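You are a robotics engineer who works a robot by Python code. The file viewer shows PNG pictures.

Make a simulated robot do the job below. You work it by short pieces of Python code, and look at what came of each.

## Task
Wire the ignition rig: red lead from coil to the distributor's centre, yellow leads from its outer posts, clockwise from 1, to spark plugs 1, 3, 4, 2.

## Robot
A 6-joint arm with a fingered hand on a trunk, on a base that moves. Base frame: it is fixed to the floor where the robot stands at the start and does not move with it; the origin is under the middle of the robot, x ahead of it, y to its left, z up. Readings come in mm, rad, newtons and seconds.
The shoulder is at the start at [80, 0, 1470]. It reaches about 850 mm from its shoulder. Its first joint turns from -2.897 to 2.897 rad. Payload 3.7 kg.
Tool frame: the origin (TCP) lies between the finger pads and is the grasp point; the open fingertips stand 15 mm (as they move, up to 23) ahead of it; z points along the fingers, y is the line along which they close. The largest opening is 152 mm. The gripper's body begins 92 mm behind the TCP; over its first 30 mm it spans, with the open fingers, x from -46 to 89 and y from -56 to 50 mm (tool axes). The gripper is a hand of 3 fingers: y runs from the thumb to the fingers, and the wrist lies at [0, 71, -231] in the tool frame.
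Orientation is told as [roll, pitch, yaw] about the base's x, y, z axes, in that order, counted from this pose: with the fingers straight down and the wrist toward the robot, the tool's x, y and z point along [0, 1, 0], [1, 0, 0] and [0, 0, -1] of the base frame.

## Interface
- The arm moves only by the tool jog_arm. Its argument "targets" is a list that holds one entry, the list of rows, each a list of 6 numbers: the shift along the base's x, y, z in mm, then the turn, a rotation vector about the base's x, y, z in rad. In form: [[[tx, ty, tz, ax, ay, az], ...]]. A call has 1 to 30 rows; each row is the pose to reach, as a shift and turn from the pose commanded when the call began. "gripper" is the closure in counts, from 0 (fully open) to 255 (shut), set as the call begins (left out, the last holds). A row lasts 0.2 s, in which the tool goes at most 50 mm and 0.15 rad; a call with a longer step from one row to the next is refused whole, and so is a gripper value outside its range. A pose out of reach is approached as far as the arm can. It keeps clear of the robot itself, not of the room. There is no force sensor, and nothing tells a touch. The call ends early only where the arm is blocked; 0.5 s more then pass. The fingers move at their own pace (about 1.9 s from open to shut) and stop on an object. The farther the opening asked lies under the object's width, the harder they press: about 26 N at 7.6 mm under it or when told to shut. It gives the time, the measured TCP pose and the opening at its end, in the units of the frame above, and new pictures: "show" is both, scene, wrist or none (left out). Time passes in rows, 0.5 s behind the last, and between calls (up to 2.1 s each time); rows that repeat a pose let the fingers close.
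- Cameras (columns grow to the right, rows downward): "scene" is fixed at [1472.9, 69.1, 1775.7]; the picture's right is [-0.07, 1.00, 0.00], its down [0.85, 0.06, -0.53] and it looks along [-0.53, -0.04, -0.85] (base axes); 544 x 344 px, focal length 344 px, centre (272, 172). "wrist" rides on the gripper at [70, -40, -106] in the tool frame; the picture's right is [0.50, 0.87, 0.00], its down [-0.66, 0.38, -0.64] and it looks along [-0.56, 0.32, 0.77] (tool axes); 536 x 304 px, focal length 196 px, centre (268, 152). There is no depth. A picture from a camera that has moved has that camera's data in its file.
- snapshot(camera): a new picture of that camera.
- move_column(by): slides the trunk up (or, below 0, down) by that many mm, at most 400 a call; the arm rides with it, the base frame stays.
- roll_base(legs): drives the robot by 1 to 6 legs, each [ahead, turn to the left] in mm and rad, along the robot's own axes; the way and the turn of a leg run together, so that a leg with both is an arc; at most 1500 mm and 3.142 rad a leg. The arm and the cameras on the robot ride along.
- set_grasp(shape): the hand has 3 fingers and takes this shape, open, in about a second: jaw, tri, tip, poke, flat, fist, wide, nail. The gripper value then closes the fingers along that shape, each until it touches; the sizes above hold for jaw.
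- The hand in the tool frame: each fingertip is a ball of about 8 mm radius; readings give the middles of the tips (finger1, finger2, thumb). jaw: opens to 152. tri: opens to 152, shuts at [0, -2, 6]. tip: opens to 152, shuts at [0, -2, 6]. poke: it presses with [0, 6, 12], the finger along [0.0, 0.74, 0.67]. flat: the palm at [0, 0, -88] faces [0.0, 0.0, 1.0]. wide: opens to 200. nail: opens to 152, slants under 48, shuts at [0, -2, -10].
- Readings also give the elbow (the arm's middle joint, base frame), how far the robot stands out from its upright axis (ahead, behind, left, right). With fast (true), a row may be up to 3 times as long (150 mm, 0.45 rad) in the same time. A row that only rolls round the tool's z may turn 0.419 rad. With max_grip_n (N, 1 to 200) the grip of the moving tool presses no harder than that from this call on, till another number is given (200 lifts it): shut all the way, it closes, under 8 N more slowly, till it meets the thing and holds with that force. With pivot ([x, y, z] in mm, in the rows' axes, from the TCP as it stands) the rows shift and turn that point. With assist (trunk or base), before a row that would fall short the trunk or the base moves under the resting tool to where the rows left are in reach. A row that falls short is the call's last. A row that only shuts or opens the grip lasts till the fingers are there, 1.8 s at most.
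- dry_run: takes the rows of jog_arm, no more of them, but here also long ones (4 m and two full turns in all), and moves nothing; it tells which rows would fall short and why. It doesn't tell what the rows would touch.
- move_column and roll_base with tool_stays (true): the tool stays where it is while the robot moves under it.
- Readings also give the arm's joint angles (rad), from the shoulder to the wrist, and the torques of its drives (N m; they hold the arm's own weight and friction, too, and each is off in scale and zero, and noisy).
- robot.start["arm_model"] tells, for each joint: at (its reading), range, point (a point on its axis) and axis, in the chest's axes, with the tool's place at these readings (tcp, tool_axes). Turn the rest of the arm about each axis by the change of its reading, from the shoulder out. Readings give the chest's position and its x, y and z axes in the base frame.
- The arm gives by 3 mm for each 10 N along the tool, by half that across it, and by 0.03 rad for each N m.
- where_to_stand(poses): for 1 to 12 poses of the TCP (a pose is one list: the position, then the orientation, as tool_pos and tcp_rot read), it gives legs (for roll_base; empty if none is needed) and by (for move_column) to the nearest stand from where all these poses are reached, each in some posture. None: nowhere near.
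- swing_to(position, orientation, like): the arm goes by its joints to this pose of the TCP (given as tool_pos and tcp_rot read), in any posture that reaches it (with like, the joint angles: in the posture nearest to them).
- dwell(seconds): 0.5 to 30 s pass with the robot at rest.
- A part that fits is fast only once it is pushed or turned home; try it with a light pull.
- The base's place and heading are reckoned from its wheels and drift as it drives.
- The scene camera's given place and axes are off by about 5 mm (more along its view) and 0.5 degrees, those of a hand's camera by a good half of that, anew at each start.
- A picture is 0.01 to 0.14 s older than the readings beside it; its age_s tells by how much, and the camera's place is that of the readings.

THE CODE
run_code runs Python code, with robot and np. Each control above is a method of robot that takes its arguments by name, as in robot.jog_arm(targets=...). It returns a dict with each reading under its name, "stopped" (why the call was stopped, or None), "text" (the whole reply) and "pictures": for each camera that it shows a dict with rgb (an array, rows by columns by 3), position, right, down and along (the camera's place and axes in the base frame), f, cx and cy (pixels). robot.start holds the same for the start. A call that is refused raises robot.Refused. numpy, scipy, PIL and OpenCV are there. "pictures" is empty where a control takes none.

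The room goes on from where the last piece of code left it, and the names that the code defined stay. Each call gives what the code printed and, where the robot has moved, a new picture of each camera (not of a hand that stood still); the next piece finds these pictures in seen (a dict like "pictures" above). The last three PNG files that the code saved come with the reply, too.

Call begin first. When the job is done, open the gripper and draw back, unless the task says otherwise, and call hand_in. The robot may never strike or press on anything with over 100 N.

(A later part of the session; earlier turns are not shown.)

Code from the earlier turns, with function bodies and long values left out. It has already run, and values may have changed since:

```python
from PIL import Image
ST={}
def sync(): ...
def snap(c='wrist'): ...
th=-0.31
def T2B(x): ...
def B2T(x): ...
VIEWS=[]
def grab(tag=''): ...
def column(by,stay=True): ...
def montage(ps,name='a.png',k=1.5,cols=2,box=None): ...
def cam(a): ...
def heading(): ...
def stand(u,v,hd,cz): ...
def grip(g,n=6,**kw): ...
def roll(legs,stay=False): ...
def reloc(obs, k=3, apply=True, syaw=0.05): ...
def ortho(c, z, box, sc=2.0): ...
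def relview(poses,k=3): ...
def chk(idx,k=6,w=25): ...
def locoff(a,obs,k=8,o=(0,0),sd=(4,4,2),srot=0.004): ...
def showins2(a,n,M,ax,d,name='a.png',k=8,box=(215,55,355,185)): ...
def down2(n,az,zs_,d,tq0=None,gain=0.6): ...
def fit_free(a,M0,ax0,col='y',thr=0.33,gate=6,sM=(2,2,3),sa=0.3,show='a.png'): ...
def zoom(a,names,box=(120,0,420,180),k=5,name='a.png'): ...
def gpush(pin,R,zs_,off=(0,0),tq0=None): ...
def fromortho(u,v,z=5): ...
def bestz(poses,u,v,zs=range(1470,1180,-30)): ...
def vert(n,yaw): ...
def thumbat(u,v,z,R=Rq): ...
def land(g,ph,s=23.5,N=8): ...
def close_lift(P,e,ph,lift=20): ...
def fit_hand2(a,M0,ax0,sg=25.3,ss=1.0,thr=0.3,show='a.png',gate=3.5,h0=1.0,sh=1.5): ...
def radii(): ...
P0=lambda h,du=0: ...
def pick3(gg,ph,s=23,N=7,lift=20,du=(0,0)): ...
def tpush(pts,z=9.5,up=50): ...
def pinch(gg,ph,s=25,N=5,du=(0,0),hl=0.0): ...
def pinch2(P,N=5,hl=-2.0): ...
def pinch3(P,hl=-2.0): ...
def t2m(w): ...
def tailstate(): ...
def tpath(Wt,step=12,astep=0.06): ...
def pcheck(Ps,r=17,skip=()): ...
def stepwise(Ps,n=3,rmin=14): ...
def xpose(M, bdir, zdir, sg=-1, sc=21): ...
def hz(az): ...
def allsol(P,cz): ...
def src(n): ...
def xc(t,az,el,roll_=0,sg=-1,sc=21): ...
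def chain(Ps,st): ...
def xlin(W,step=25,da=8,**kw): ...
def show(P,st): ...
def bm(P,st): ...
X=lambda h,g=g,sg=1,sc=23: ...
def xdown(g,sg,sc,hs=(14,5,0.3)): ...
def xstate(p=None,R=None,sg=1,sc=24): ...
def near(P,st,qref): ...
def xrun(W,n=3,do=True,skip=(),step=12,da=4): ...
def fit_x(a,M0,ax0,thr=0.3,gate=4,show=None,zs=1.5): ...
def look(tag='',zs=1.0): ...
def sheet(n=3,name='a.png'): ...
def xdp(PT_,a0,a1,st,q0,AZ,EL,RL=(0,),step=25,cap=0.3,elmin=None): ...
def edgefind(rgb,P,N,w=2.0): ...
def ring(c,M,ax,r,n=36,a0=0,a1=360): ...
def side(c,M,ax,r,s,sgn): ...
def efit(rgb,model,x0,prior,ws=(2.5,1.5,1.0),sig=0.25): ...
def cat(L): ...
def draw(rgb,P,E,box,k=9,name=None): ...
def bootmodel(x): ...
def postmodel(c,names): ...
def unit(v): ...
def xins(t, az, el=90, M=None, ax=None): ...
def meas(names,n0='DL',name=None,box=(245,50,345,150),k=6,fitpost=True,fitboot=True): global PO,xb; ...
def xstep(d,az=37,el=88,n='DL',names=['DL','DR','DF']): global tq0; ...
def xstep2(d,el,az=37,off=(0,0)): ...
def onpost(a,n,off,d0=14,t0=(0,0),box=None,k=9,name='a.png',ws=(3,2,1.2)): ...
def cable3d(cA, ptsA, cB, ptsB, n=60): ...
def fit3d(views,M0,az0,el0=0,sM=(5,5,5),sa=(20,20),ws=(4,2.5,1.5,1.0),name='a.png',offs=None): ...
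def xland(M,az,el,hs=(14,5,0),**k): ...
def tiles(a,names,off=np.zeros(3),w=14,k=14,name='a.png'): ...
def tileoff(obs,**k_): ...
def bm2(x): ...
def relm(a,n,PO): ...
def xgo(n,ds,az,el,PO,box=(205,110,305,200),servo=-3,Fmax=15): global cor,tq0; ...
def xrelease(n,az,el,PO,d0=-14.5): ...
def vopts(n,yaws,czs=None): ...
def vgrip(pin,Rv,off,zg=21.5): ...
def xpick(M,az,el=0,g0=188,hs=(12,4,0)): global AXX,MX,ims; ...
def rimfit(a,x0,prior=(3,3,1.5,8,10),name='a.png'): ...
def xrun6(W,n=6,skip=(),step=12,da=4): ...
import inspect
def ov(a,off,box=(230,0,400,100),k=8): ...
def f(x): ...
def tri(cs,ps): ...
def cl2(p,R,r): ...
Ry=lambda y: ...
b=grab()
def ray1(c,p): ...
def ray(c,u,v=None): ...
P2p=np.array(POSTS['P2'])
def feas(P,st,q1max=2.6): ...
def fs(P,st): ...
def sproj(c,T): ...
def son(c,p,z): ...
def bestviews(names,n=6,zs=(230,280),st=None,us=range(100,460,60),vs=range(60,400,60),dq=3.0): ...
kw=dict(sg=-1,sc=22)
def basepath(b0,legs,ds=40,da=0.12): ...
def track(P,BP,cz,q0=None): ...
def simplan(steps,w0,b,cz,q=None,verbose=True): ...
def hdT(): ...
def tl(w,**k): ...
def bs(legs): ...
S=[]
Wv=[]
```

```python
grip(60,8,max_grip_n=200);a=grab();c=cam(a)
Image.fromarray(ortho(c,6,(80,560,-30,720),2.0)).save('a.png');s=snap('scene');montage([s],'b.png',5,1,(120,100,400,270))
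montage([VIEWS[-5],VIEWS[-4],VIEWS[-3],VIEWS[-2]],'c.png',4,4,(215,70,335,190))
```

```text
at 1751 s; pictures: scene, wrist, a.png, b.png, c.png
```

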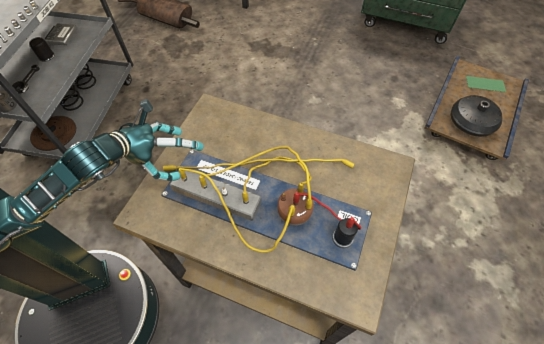

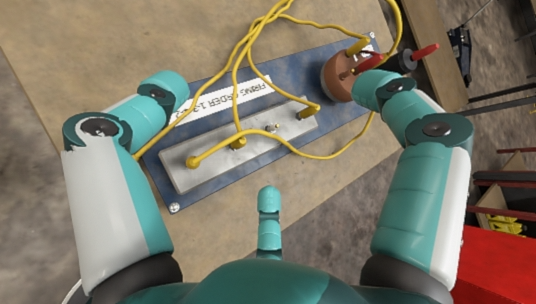

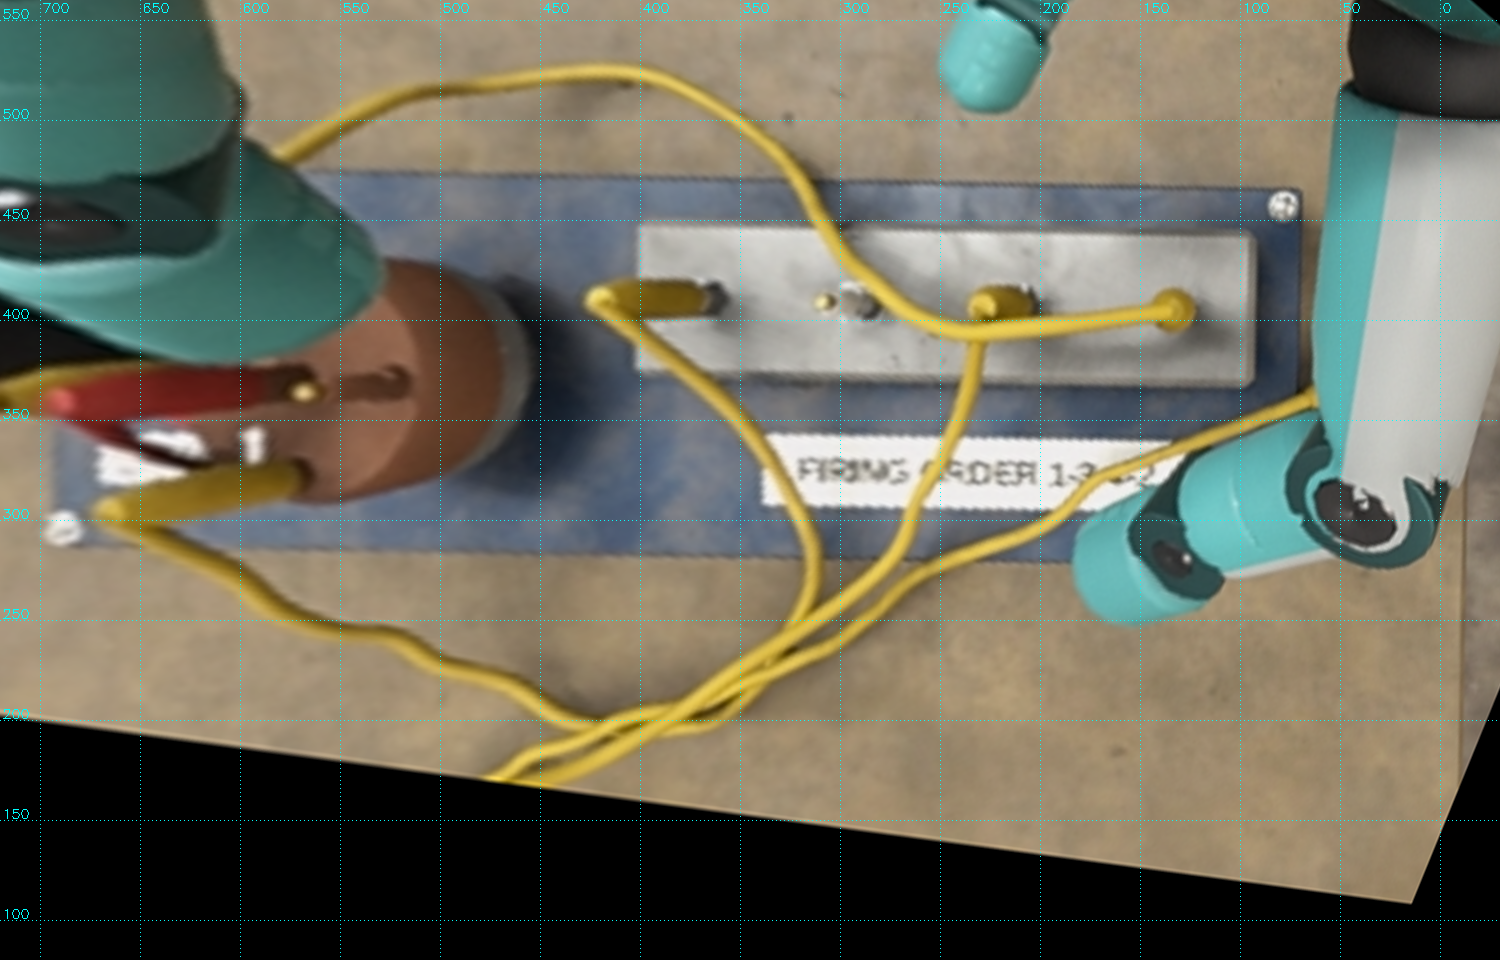

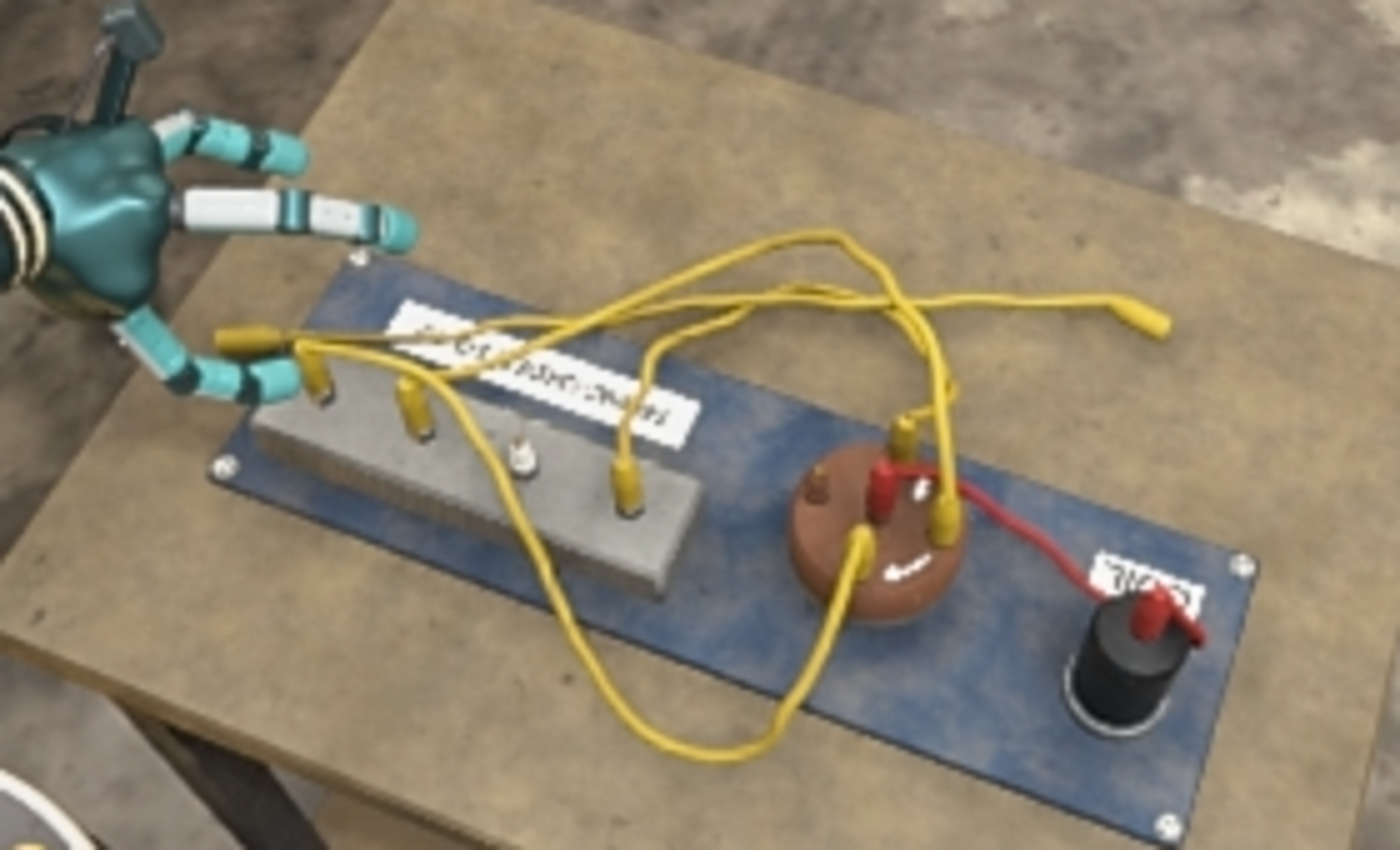

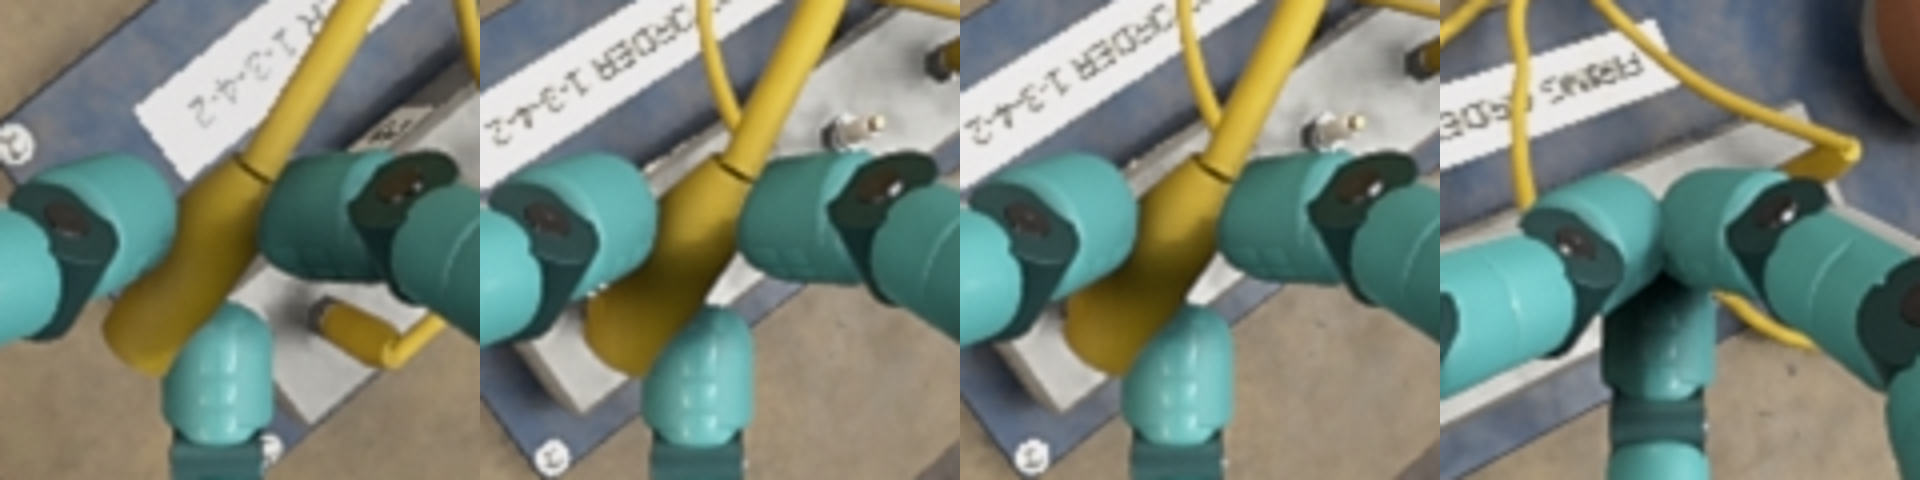

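```python
last=None
for i,v in enumerate(VIEWS):
    if i<230 or 'tips' not in v:continue
    T=v['tips'];r=np.hypot(T[:,0],T[:,1])
    if r.max()>24:
        if last is not None:print('--')
        last=None;continue
    k=tuple(np.r_[r,T[:,2]].round(1))
    if k!=last:print(i,r.round(1),T[:,2],'z%.0f'%B2T(v['tp'])[2],'el%.0f'%np.degrees(np.arccos(-v['tR'][2,2])),end=' | ')
    last=k
```

```text
z53 el2 | --
235 [8.4 8.  8.1] [7.  5.8 6.9] z38 el52 | 236 [7.7 7.8 7.3] [7.7 6.  6.4] z38 el52 | --
239 [13.5 18.  16.3] [3.3 5.2 4.8] z18 el52 | 240 [13.5 17.2 17.8] [3.3 7.2 5.8] z37 el52 | 241 [8.4 6.9 7.7] [6.2 6.4 7.4] z49 el2 | --
246 [6.5 7.4 7.4] [7.  5.8 7. ] z37 el52 | --
248 [ 7.9 17.  17.9] [5.1 6.3 5.2] z19 el52 | 249 [ 8.2 16.2 16.4] [3.  4.9 5.9] z17 el52 | 250 [13.5 16.6 17.4] [5.4 5.7 5.4] z22 el52 | 251 [11.6 16.6 16.5] [3.8 5.7 5.8] z40 el52 | 253 [11.6 15.9 16.5] [3.8 4.3 5.8] z51 el32 | 254 [11.3 15.9 16.5] [2.9 4.3 5.8] z53 el23 | 255 [11.4 11.7 12. ] [4.8 5.7 6.2] z54 el13 | --
262 [22.5 16.9 20.5] [5.9 7.3 5.5] z14 el0 | 263 [17.7 13.5 20.5] [6.  5.3 5.5] z14 el0 | 265 [13.6 11.7 20.7] [2.9 4.8 6.7] z18 el0 | 266 [11.6 11.6 20.7] [3.1 3.5 6.7] z18 el0 | --
271 [18.7 18.6 19.4] [-9.9 -9.6 -8.9] z79 el0 | 272 [15.1 14.  14.4] [ -9.  -10.6  -9.9] z79 el0 | 273 [6.  6.  5.6] [-10.7  -9.8 -10.6] z79 el0 | --
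276 [19.9 16.9 18.4] [6.  5.8 6.2] z14 el0 | 277 [18.8 15.4 18.4] [4.9 5.  6.2] z14 el0 | 278 [18.8 15.9 18.4] [4.9 5.8 6.2] z22 el0 | 279 [18.  16.  18.4] [5.6 6.7 6.2] z37 el7 | 280 [18.  15.5 18.4] [5.6 5.3 6.2] z47 el14 | 285 [13.8 10.4 12.6] [4.2 4.9 5.3] z115 el52 | 286 [8.7 7.  7. ] [5.7 7.2 6.4] z114 el52 | --
290 [18.  20.2 19.5] [5.9 4.7 7.2] z13 el0 | 291 [18.  18.3 19.5] [5.9 6.3 7.2] z13 el0 | 292 [18.  18.5 19.5] [5.9 5.3 7.2] z20 el0 | 293 [16.9 17.4 19.6] [5.2 4.8 5.8] z20 el0 | 294 [11.9 16.1 19.6] [3.9 5.  7.7] z20 el0 | 295 [11.9 15.1 19.6] [3.9 4.  7.7] z20 el0 | 298 [12.  15.1 19.6] [4.3 5.7 7.7] z56 el13 | 299 [11.8 14.8 19.6] [2.8 3.7 7.7] z80 el27 | 300 [11.8 16.  19.6] [2.8 3.9 7.7] z101 el37 | 301 [11.8 14.8 19.6] [2.8 4.4 7.7] z120 el48 | 303 [11.8 15.6 19.6] [2.8 4.9 7.7] z140 el60 | 304 [11.8 15.1 19.6] [2.8 4.2 7.7] z159 el70 | 306 [11.8 14.6 19.6] [2.8 4.6 7.7] z168 el87 | 307 [12.  14.6 19.6] [3.5 4.6 7.7] z163 el87 | 308 [12.  15.1 19.6] [3.5 5.3 7.7] z147 el87 | 309 [11.7 14.9 19.6] [2.8 3.8 7.7] z147 el87 | 311 [11.9 15.2 18.1] [3.2 4.1 6.5] z143 el91 | 312 [12.9 15.2 18.1] [3.9 4.1 6.5] z139 el91 | 314 [12.9 15.6 18.1] [3.9 4.9 6.5] z131 el92 | 315 [12.9 15.6 18.8] [3.9 4.9 7.4] z129 el92 | 316 [12.2 16.7 18.8] [2.6 5.  7.4] z125 el92 | 317 [11.5 14.  18.3] [2.6 3.7 6.2] z123 el92 | 319 [11.7 14.  18.3] [4.4 3.7 6.2] z122 el92 | 325 [10.8 14.  18.3] [2.9 3.7 6.2] z119 el88 | 326 [10.8 14.  18.9] [2.9 3.7 6. ] z119 el89 | 327 [ 9.5 13.4 18.4] [4.4 4.1 6.4] z118 el89 | 328 [ 9.5 13.4 20.2] [4.4 4.1 6.9] z117 el89 | 329 [ 9.5 13.  20.2] [4.4 4.3 6.9] z117 el89 | 330 [ 9.5 12.5 20.2] [4.4 4.2 6.9] z118 el88 | 331 [ 9.5 12.1 20.2] [4.4 2.2 6.9] z118 el87 | 332 [10.1 12.1 20.2] [4.4 2.2 6.9] z118 el87 | 333 [11.7 13.5 20.2] [4.2 4.3 6.9] z118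 el87 | 334 [11.8 15.3 18.8] [2.6 3.9 6.8] z118 el87 | 335 [13.8 16.9 21.3] [3.3 5.2 7.3] z120 el87 | 336 [22.1 22.9 23.6] [7.5 5.8 5.9] z130 el87 | 337 [22.9 23.5 23.6] [6.1 5.8 5.9] z134 el87 | --
346 [22.5 22.1 21.9] [6.2 6.1 6.5] z127 el0 | 347 [16.3 12.5 14.1] [7.3 7.1 5.9] z128 el0 | 348 [14.6 12.5 13.4] [6.4 5.7 6.2] z127 el0 | 350 [14.6 12.2 13.4] [6.4 6.3 6.2] z126 el1 | 352 [14.6 11.5 13.4] [6.4 4.8 6.2] z123 el1 | 354 [14.6 11.5 12.2] [6.4 4.8 4.8] z119 el1 | 357 [15.7 11.5 12.2] [6.2 4.8 4.8] z118 el1 | 359 [15.4 11.5 13.8] [6.6 4.8 5.8] z118 el0 | 363 [15.4 11.5 12.2] [6.6 4.8 6.3] z118 el0 | 364 [15.4 11.5 12.4] [6.6 5.6 5.6] z119 el0 | --
372 [18.  18.5 20.8] [5.2 5.2 6.2] z16 el13 | 373 [17.5 18.5 19.2] [5.9 5.2 6.9] z16 el13 | 374 [17.7 18.5 19.2] [5.4 5.2 6.9] z25 el13 | 375 [17.6 17.1 19.2] [4.6 4.8 6.9] z25 el13 | 376 [17.4 17.3 19.2] [4.8 4.4 6.9] z25 el13 | 377 [15.7 15.1 19.2] [3.7 3.7 6.9] z25 el13 | 378 [15.7 16.3 19.2] [3.7 5.  6.9] z52 el5 | 379 [16.  16.3 19.2] [5.3 5.  6.9] z77 el23 | 381 [16.5 16.8 19.2] [3.7 5.2 6.9] z130 el60 | 382 [16.5 16.8 19.5] [3.7 5.2 5.2] z146 el70 | 383 [16.5 16.8 19.2] [3.7 4.3 6.4] z135 el82 | 384 [16.5 15.8 19.2] [3.7 5.  6.4] z128 el88 | 385 [16.5 16.5 17.5] [3.7 4.3 5.1] z131 el88 | 390 [16.5 16.9 17.5] [3.7 4.6 5.1] z118 el88 | 391 [16.5 16.8 17.5] [3.7 3.9 5.1] z115 el89 | 392 [16.5 16.9 17.5] [3.7 5.5 5.1] z110 el89 | 393 [16.5 17.4 17.5] [3.7 3.9 5.1] z107 el89 | 394 [16.5 15.9 17.5] [3.7 5.  5.1] z105 el89 | 395 [15.6 17.  17.5] [3.8 4.1 5.1] z103 el89 | 396 [14.9 17.  17.5] [4.3 4.1 5.1] z100 el89 | 397 [15.3 17.  17.5] [3.8 4.1 5.1] z98 el89 | 398 [15.5 17.  17.5] [4.1 4.1 5.1] z97 el89 | 400 [15.5 15.1 17.5] [4.1 3.5 5.1] z93 el90 | 401 [15.5 14.5 17.5] [4.1 4.  5.1] z91 el90 | 402 [15.9 18.7 20.3] [4.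  4.6 6.2] z94 el89 | 403 [22.1 23.  23.2] [5.4 6.4 5.4] z101 el89 | --
409 [21.6 20.3 22.1] [5.4 6.3 6.1] z106 el0 | 410 [15.2 14.1 13.4] [5.6 5.2 6.2] z106 el0 | 411 [14.6 12.6 12.7] [6.2 5.5 5.6] z106 el1 | 414 [14.  12.6 12.7] [5.1 5.5 5.6] z101 el0 | 416 [16.  12.6 12.7] [5.3 5.5 5.6] z97 el0 | 418 [16.  12.6 12.9] [5.3 5.5 5.3] z97 el1 | 420 [14.6 12.6 12.7] [6.3 5.5 5.9] z98 el0 | --
429 [18.7 18.6 18.6] [6.  5.6 6.3] z14 el0 | 431 [17.  18.  18.6] [6.1 4.6 6.3] z23 el0 | 432 [16.5 18.  17.4] [5.1 4.6 6.2] z23 el0 | 433 [15.2 15.7 17.4] [3.8 4.9 6.2] z23 el0 | 434 [14.7 15.5 17.4] [3.7 3.1 6.2] z65 el19 | 437 [14.2 15.5 17.4] [4.6 3.1 6.2] z134 el66 | 438 [14.4 15.5 17.4] [4.3 3.1 6.2] z135 el79 | 439 [15.5 15.5 17.4] [5.5 3.1 6.2] z130 el87 | 440 [15.5 15.8 17.4] [5.5 5.1 6.2] z129 el88 | 445 [15.5 16.1 17.5] [5.5 4.5 6.2] z108 el93 | 446 [15.5 15.7 17.5] [5.5 4.9 6.2] z107 el93 | 447 [15.5 15.7 17.3] [5.5 4.9 5.8] z103 el93 | 448 [15.5 15.7 16.7] [5.5 4.9 6.1] z101 el93 | 449 [15.5 16.5 16.7] [5.5 4.4 6.1] z99 el93 | 450 [15.5 15.3 16.7] [5.5 5.5 6.1] z99 el93 | 451 [15.5 15.4 16.7] [5.5 4.7 6.1] z97 el93 | 452 [16.1 15.4 16.7] [5.4 4.7 6.1] z96 el94 | 453 [16.1 15.2 16.7] [5.4 4.9 6.1] z94 el94 | 454 [17.5 20.1 18.9] [5.1 5.4 6.8] z98 el93 | --
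461 [21.  20.8 21.6] [6.2 5.7 6.2] z107 el0 | 462 [16.  13.7 13.1] [7.8 6.  5.7] z107 el0 | 463 [15.8 12.4 12.1] [7.2 4.8 5.6] z105 el0 | 464 [16.  12.4 12.1] [6.3 4.8 5.6] z105 el0 | 470 [16.1 12.4 12.1] [6.5 4.8 5.6] z98 el1 | 471 [15.2 12.4 12.1] [6.2 4.8 5.6] z99 el0 | 474 [15.9 12.4 12.1] [6.1 4.8 5.6] z100 el0 | --
482 [16.7 19.5 19.7] [5.8 4.8 7.3] z14 el0 | 483 [17.4 17.9 19.7] [6.  4.6 7.3] z22 el0 | 484 [14.9 14.5 20.7] [5.3 4.4 7.2] z22 el0 | 485 [14.1 14.7 18.5] [3.4 4.  7.4] z22 el0 | 486 [12.4 13.4 20. ] [4.2 3.7 7.6] z22 el0 | 488 [12.4 12.4 20. ] [4.2 3.7 7.6] z114 el20 | 489 [14.  12.4 20. ] [3.8 3.7 7.6] z181 el35 | 490 [14.  13.1 18.9] [3.8 4.8 6.4] z193 el38 | 491 [14.1 12.9 19. ] [4.  4.4 6.1] z216 el42 | 493 [13.4 12.9 19. ] [3.9 4.4 6.1] z179 el42 | 496 [12.3 12.9 20.2] [4.3 4.4 7.6] z131 el77 | 497 [11.5 12.3 20.2] [2.6 3.4 7.6] z132 el80 | 498 [11.5 11.6 20.2] [2.6 3.2 7.6] z140 el90 | 512 [11.5 11.6 21.4] [2.6 3.2 7.3] z137 el95 | 516 [11.5 11.7 19.8] [2.6 4.1 7.3] z130 el95 | 518 [11.6 11.7 19.8] [4.2 4.1 7.3] z125 el95 | 519 [11.6  9.8 20.9] [4.2 3.8 8.3] z124 el95 | 525 [ 9.9  9.8 20.9] [4.8 3.8 8.3] z116 el95 | 526 [19.7 20.  19.8] [5.8 5.6 6.1] z118 el95 | --
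538 [21.7 22.9 21.5] [7.3 7.1 5.7] z123 el0 | 539 [20.3 22.3 21.5] [6.  7.2 5.7] z126 el0 | 540 [15.8 14.9 11.1] [7.3 7.1 6.4] z128 el0 | 541 [16.1 13.4 10. ] [5.5 7.3 5.8] z127 el0 | 548 [16.1 13.9 10. ] [5.5 6.2 5.8] z122 el1 | 549 [14.9 13.9 10. ] [6.4 6.2 5.8] z121 el1 | 551 [15.9 13.  10. ] [6.2 7.5 5.8] z121 el0 | 558 [15.9 13.9 10. ] [6.2 5.5 5.8] z120 el1 | 561 [15.9 14.5 10. ] [6.2 7.1 5.8] z122 el0 | 562 [23.5 23.9 22.3] [5.3 6.2 5.1] z177 el0 | --
575 [17.8 19.5 18.7] [5.9 4.8 5.4] z13 el0 | 576 [18.4 19.5 18.7] [4.8 4.8 5.4] z21 el0 | 577 [18.4 17.8 17.3] [4.8 3.7 5.6] z22 el0 | 578 [17.2 15.5 17.3] [4.9 3.7 5.6] z22 el0 | 579 [16.9 15.5 17.3] [4.  3.7 5.6] z22 el0 | 580 [16.3 15.5 17.8] [5.1 3.7 5.4] z57 el0 | 582 [16.2 15.5 17.8] [3.6 3.7 5.7] z78 el5 | 584 [16.2 17.6 16.8] [3.6 3.9 5. ] z131 el15 | 585 [16.1 17.5 16.8] [4.6 4.  5. ] z195 el30 | 587 [16.1 18.6 16.8] [4.6 3.9 5. ] z245 el42 | 589 [ 7.7 10.   7. ] [8.6 6.8 7.6] z236 el50 | --
at 1751 s; pictures: none, as the robot has not moved
```

```python
idx=[579,580,582,584,585,587,588]
montage([VIEWS[i] for i in idx]+[VIEWS[i] for i in (295,299,301,303,304,306,311)],'a.png',3.2,7,(228,80,312,172))
for i in idx:
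    M,ax,im=fit_x(VIEWS[i],np.array([-21,-5,4.]),np.array([1.,0,0]),zs=0.15)
```

```text
M [-20.98  -4.88   3.93] ax [ 1.   -0.01 -0.03] dist [13.13 12.44 12.48] s [35.75  7.28 20.91] dz [1.29 0.02 2.38] n 63
M [-22.06  -4.57   4.07] ax [0.99 0.06 0.11] dist [10.91 11.62 14.53] s [36.84  9.07 20.64] dz [-3.08 -1.38 -0.97] n 66
M [-22.65  -4.32   4.05] ax [0.99 0.04 0.13] dist [11.28 11.5  14.55] s [37.19  9.45 22.45] dz [-5.11 -1.54 -1.16] n 67
M [-22.69  -3.98   4.06] ax [0.99 0.03 0.12] dist [11.26 11.98 13.71] s [37.13  7.43 22.4 ] dz [-4.92 -1.05 -1.75] n 64
M [-25.43  -3.51   4.03] ax [0.91 0.1  0.4 ] dist [17.22 11.92 18.28] s [37.18 10.56 22.36] dz [-14.28  -4.25  -7.96] n 58
M [-25.45  -3.69   4.04] ax [0.9  0.1  0.43] dist [18.42 13.13 18.59] s [36.68  9.9  22.03] dz [-15.25  -4.41  -8.54] n 56
M [-20.92  -3.99   4.02] ax [ 1.   -0.01 -0.05] dist [12.98 13.76 12.68] s [34.48  4.83 21.22] dz [2.3  0.12 2.04] n 46
at 1751 s; pictures: a.png
```

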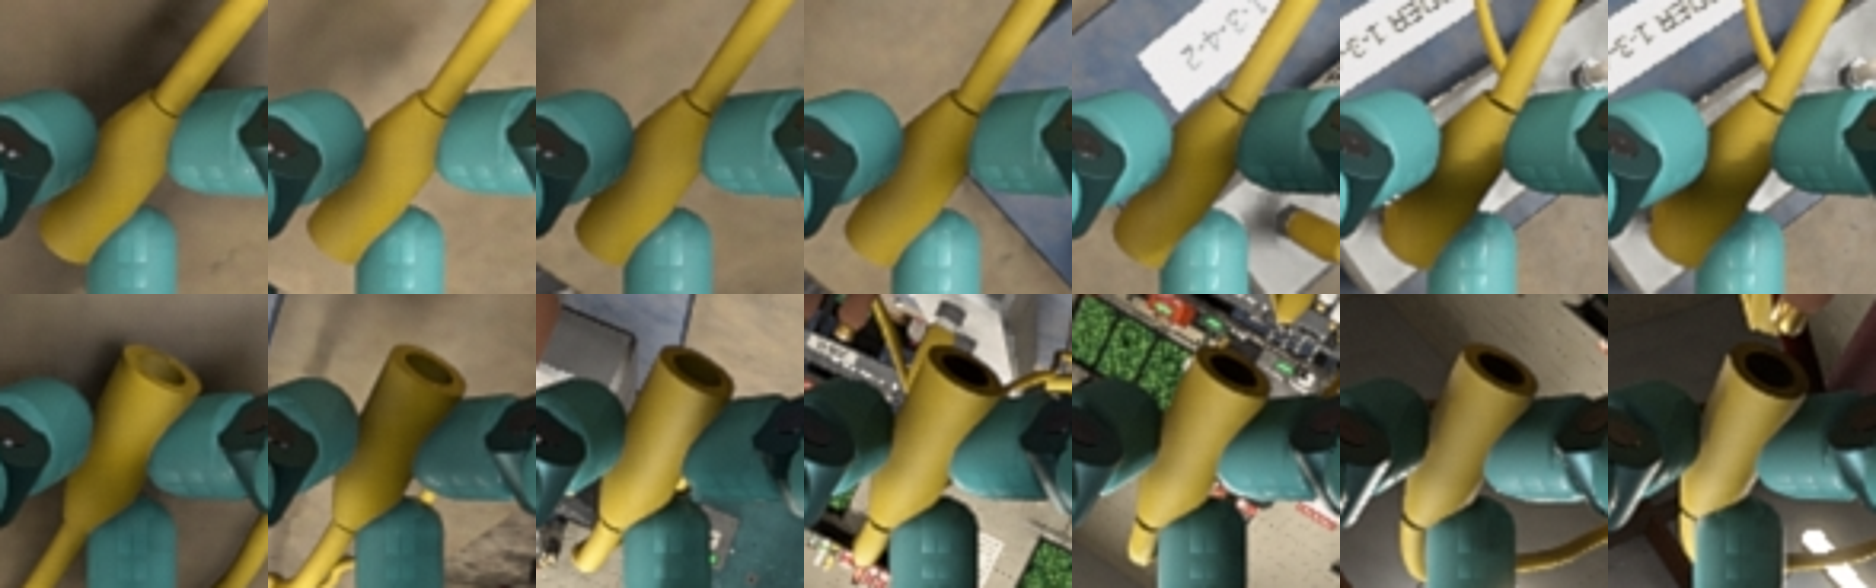

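```python
i1,i0=len(VIEWS)-1,589
reloc({i1:{'sFR':(174.5*3,207.5*3),'sNL':(373*3,35*3),'P2':(274.5*3,127.5*3),'DR':(348.5*3,73*3)},i0:{'sNR':(123.5*3,106.5*3),'sNL':(373*3,35*3)}});chk([i1,i0])
print(B2T(ST['chest']),hdT());Image.fromarray(ortho(cam(VIEWS[i0]),8,(250,450,-20,220),5)).save('b.png')
montage([VIEWS[i] for i in (377,383,433,440,579,588)],'c.png',3.6,6,(228,80,312,172))
```

```text
shift [ 25.68 -14.81  -1.72] yaw -0.0151 res max 2.54 rms 1.27 view dev [[-0.2, 0.8, 3.2], [0.2, -0.8, -0.7]]
[ 830.92 -243.43  580.63] 0.7907864729269791
at 1751 s; pictures: a.png, b.png, c.png
```

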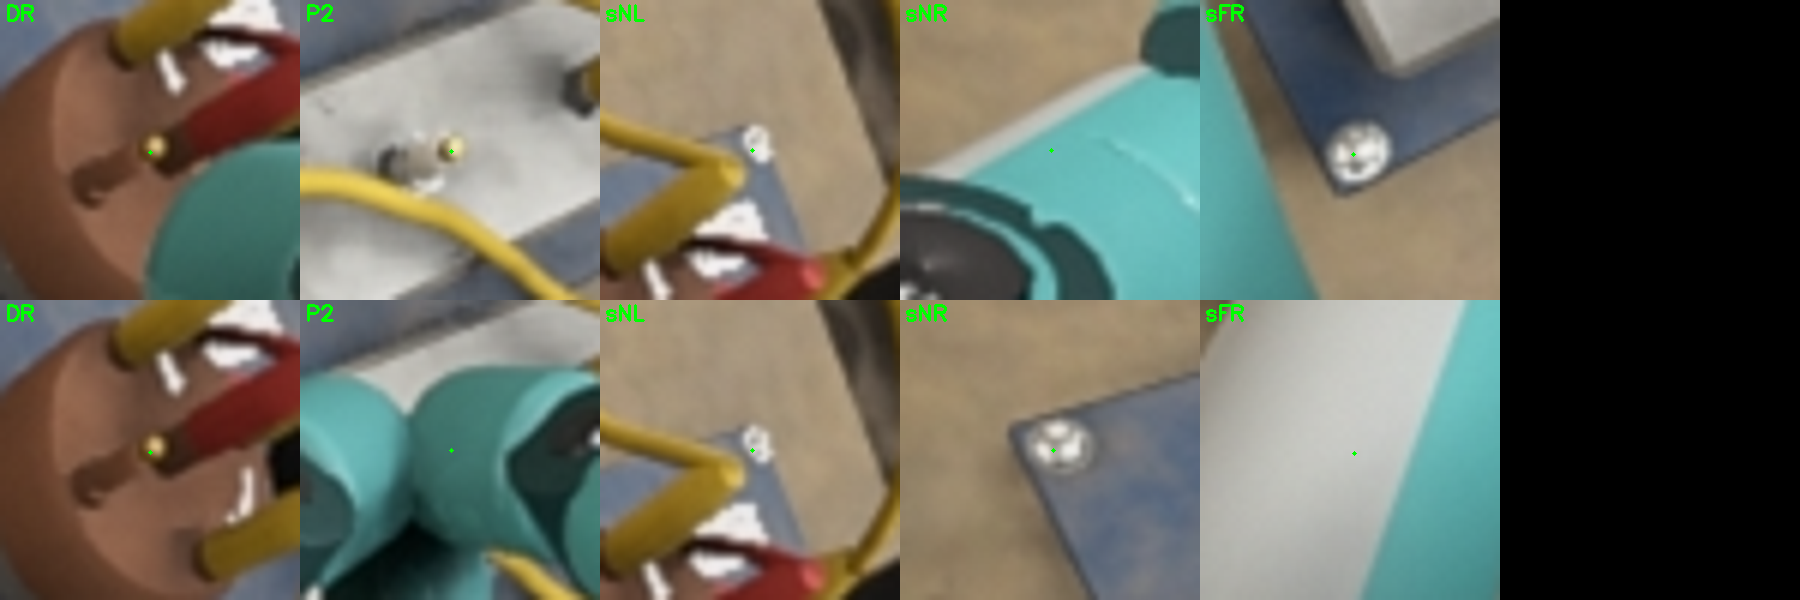

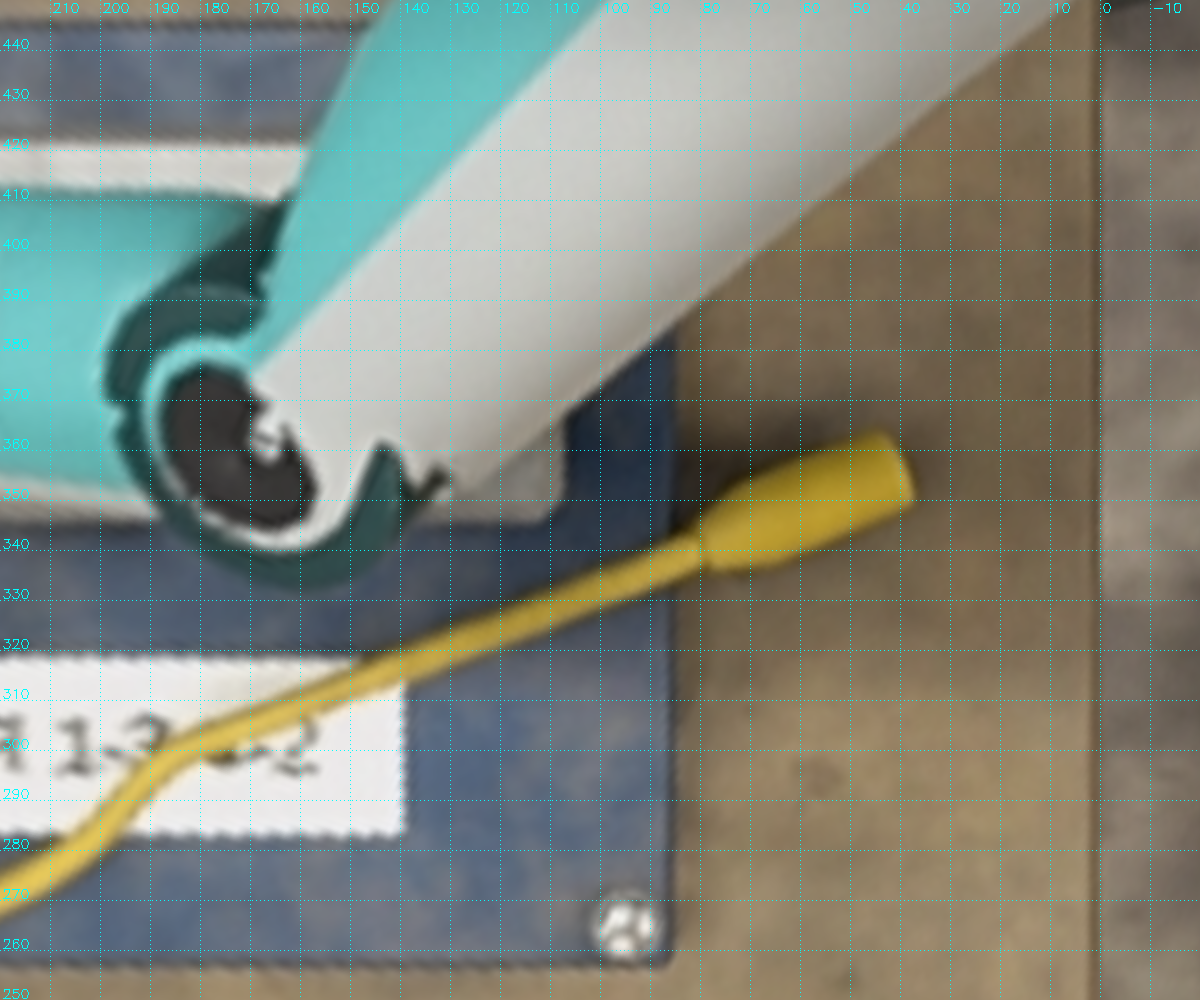

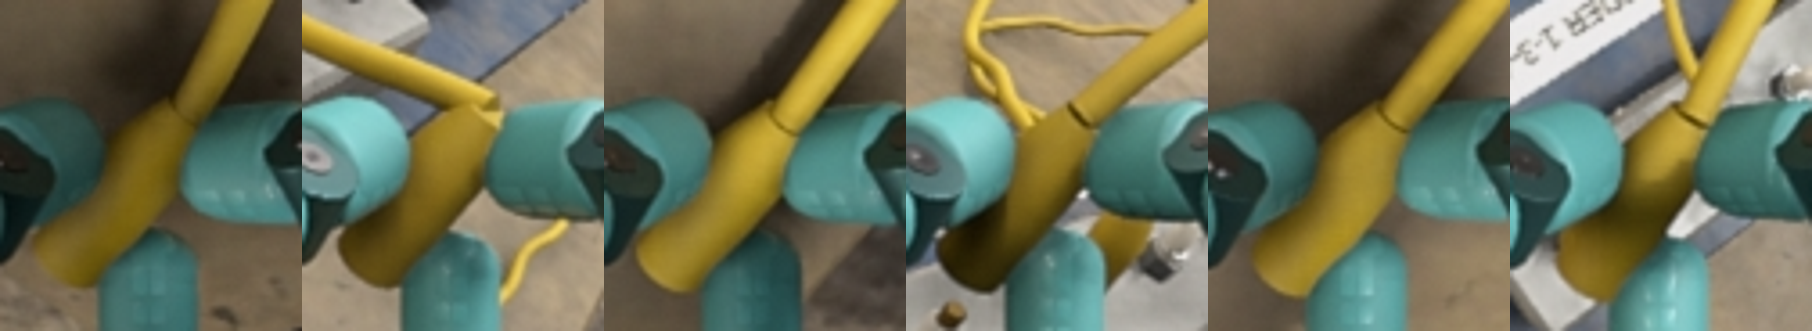

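```python
kw=dict(sg=-1,sc=23);res=[]
keys=[xc([365,22,8],296,0,**kw),xc([380,40,120],310,15,**kw),xc([410,150,190],330,45,**kw),xc([400,270,140],345,80,**kw),xc(P2p-[0,0,18],345,86,**kw)]
for (u,v) in ((831,-243),(870,-190),(900,-120),(915,-50),(915,30),(915,110)):
  for hd in (45,90,135,165):
    for cz in (1300,1350,1400):
        st=stand(u,v,np.radians(hd),cz);r=[feas(P,st) for P in keys]
        if all(x[0] is not None for x in r):res.append((min(x[0] for x in r),(u,v,hd,cz),[x[0] for x in r],[round(x[1][6],1) for x in r]))
res.sort(key=lambda r:-r[0]);[print(r) for r in res[:14]];print([r for r in res if r[1][:2]==(831,-243)])
```

```text
(0.53, (915, -50, 90, 1350), [0.53, 0.6, 0.54, 0.79, 0.82], [np.float64(2.5), np.float64(2.3), np.float64(1.7), np.float64(0.3), np.float64(-0.3)])
(0.49, (915, -50, 135, 1400), [0.62, 0.63, 0.49, 0.66, 0.54], [np.float64(2.4), np.float64(2.3), np.float64(1.5), np.float64(0.1), np.float64(-0.5)])
(0.48, (915, -50, 45, 1300), [0.48, 0.61, 0.5, 0.82, 0.8], [np.float64(2.4), np.float64(2.3), np.float64(1.7), np.float64(0.4), np.float64(-0.2)])
(0.47, (915, 30, 90, 1400), [0.47, 0.54, 0.59, 0.91, 0.79], [np.float64(2.5), np.float64(2.5), np.float64(1.8), np.float64(0.2), np.float64(-0.5)])
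(0.45, (900, -120, 90, 1350), [0.68, 0.54, 0.48, 0.66, 0.45], [np.float64(2.3), np.float64(2.2), np.float64(1.5), np.float64(0.2), np.float64(-0.5)])
(0.44, (915, 30, 45, 1300), [0.44, 0.45, 0.52, 0.95, 0.88], [np.float64(2.6), np.float64(2.4), np.float64(1.8), np.float64(0.5), np.float64(-0.0)])
(0.4, (915, 30, 135, 1400), [0.41, 0.56, 0.4, 0.82, 0.81], [np.float64(2.6), np.float64(2.4), np.float64(1.7), np.float64(0.2), np.float64(-0.4)])
(0.39, (915, -50, 90, 1300), [0.45, 0.46, 0.39, 0.75, 0.82], [np.float64(2.6), np.float64(2.4), np.float64(1.8), np.float64(0.5), np.float64(-0.0)])
(0.38, (915, -50, 135, 1350), [0.53, 0.48, 0.38, 0.63, 0.67], [np.float64(2.5), np.float64(2.3), np.float64(1.6), np.float64(0.3), np.float64(-0.2)])
(0.38, (915, -50, 165, 1350), [0.6, 0.42, 0.38, 0.54, 0.58], [np.float64(2.4), np.float64(2.3), np.float64(1.6), np.float64(0.3), np.float64(-0.3)])
(0.37, (900, -120, 135, 1350), [0.68, 0.42, 0.37, 0.51, 0.55], [np.float64(2.3), np.float64(2.2), np.float64(1.5), np.float64(0.2), np.float64(-0.4)])
(0.37, (915, 30, 165, 1400), [0.49, 0.63, 0.37, 0.69, 0.7], [np.float64(2.5), np.float64(2.4), np.float64(1.6), np.float64(0.1), np.float64(-0.4)])
(0.35, (900, -120, 90, 1300), [0.58, 0.4, 0.35, 0.63, 0.68], [np.float64(2.4), np.float64(2.3), np.float64(1.7), np.float64(0.4), np.float64(-0.1)])
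(0.34, (915, 30, 90, 1350), [0.34, 0.51, 0.49, 0.9, 0.92], [np.float64(2.7), np.float64(2.5), np.float64(1.8), np.float64(0.4), np.float64(-0.2)])
[]
at 1751 s; pictures: none, as the robot has not moved
```

```python
roll([[305*np.pi/4,np.pi/2+0.05-hdT()]]);column(1400-ST['chest'][2],stay=False)
for t,y in (((400,120,200),20),((400,260,200),20),((420,250,190),-10),((420,250,190),50),((430,300,200),30)):print(t,y,fs((T2B(t),Ry(y)),(ST['chest'],heading())))
print(ST['q'].round(2))
```

```text
base [915.19 -23.63 580.43] hd 1.661 tool [304.69 -74.52 236.73] q [-1.6   0.48  0.    1.59  0.69 -1.25  1.37] None
(400, 120, 200) 20 0.30(-1.3 1.6 0.3 -1.5 2.7)
(400, 260, 200) 20 0.48(-1.0 1.3 0.5 -1.5 2.4)
(420, 250, 190) -10 0.06(-1.1 1.6 0.2 -1.4 2.9)
(420, 250, 190) 50 0.24(-1.0 1.3 0.7 -1.8 2.0)
(430, 300, 200) 30 0.35(-0.9 1.3 0.6 -1.7 2.2)
[-1.6   0.48  0.    1.59  0.69 -1.25  1.37]
at 1754 s; pictures: scene, wrist
```

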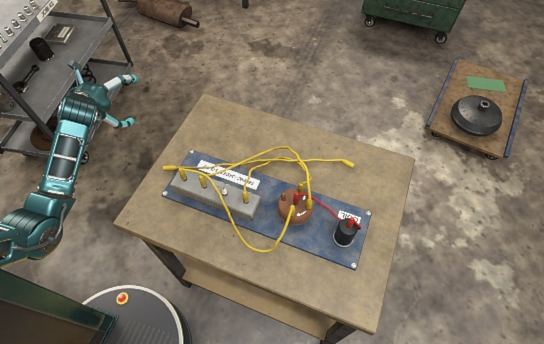

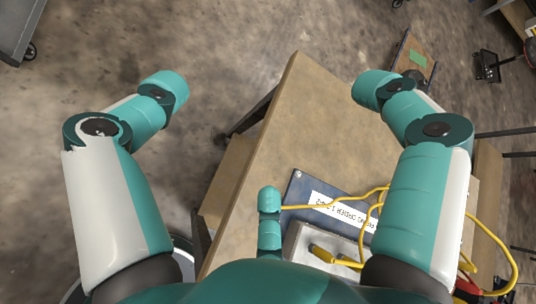

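```python
idx=relview([(T2B([400,130,210]),Ry(25)),(T2B([430,240,175]),Ry(45)),(xc([440,275,140],345,60,**kw))])
```

```text
jpath 13 clear (87.7, 'P3', 0) box [307. -55. 205.] [400. 130. 230.] q [-1.25  0.6   0.    1.59  0.41 -1.6   2.61]
jpath 4 clear (51.2, 'P3', 24) box [407. 160. 175.] [430. 240. 200.] q [-0.98  0.65  0.    1.35  0.67 -1.72  2.06]
jpath 10 clear (25.0, 'P3', 24) box [421. 247. 141.] [435. 281. 164.] q [-0.73  0.17  0.    1.63  1.11 -1.38  0.7 ]
[591, 592, 593]
at 1761 s; pictures: scene, wrist, a.png, b.png, c.png
```

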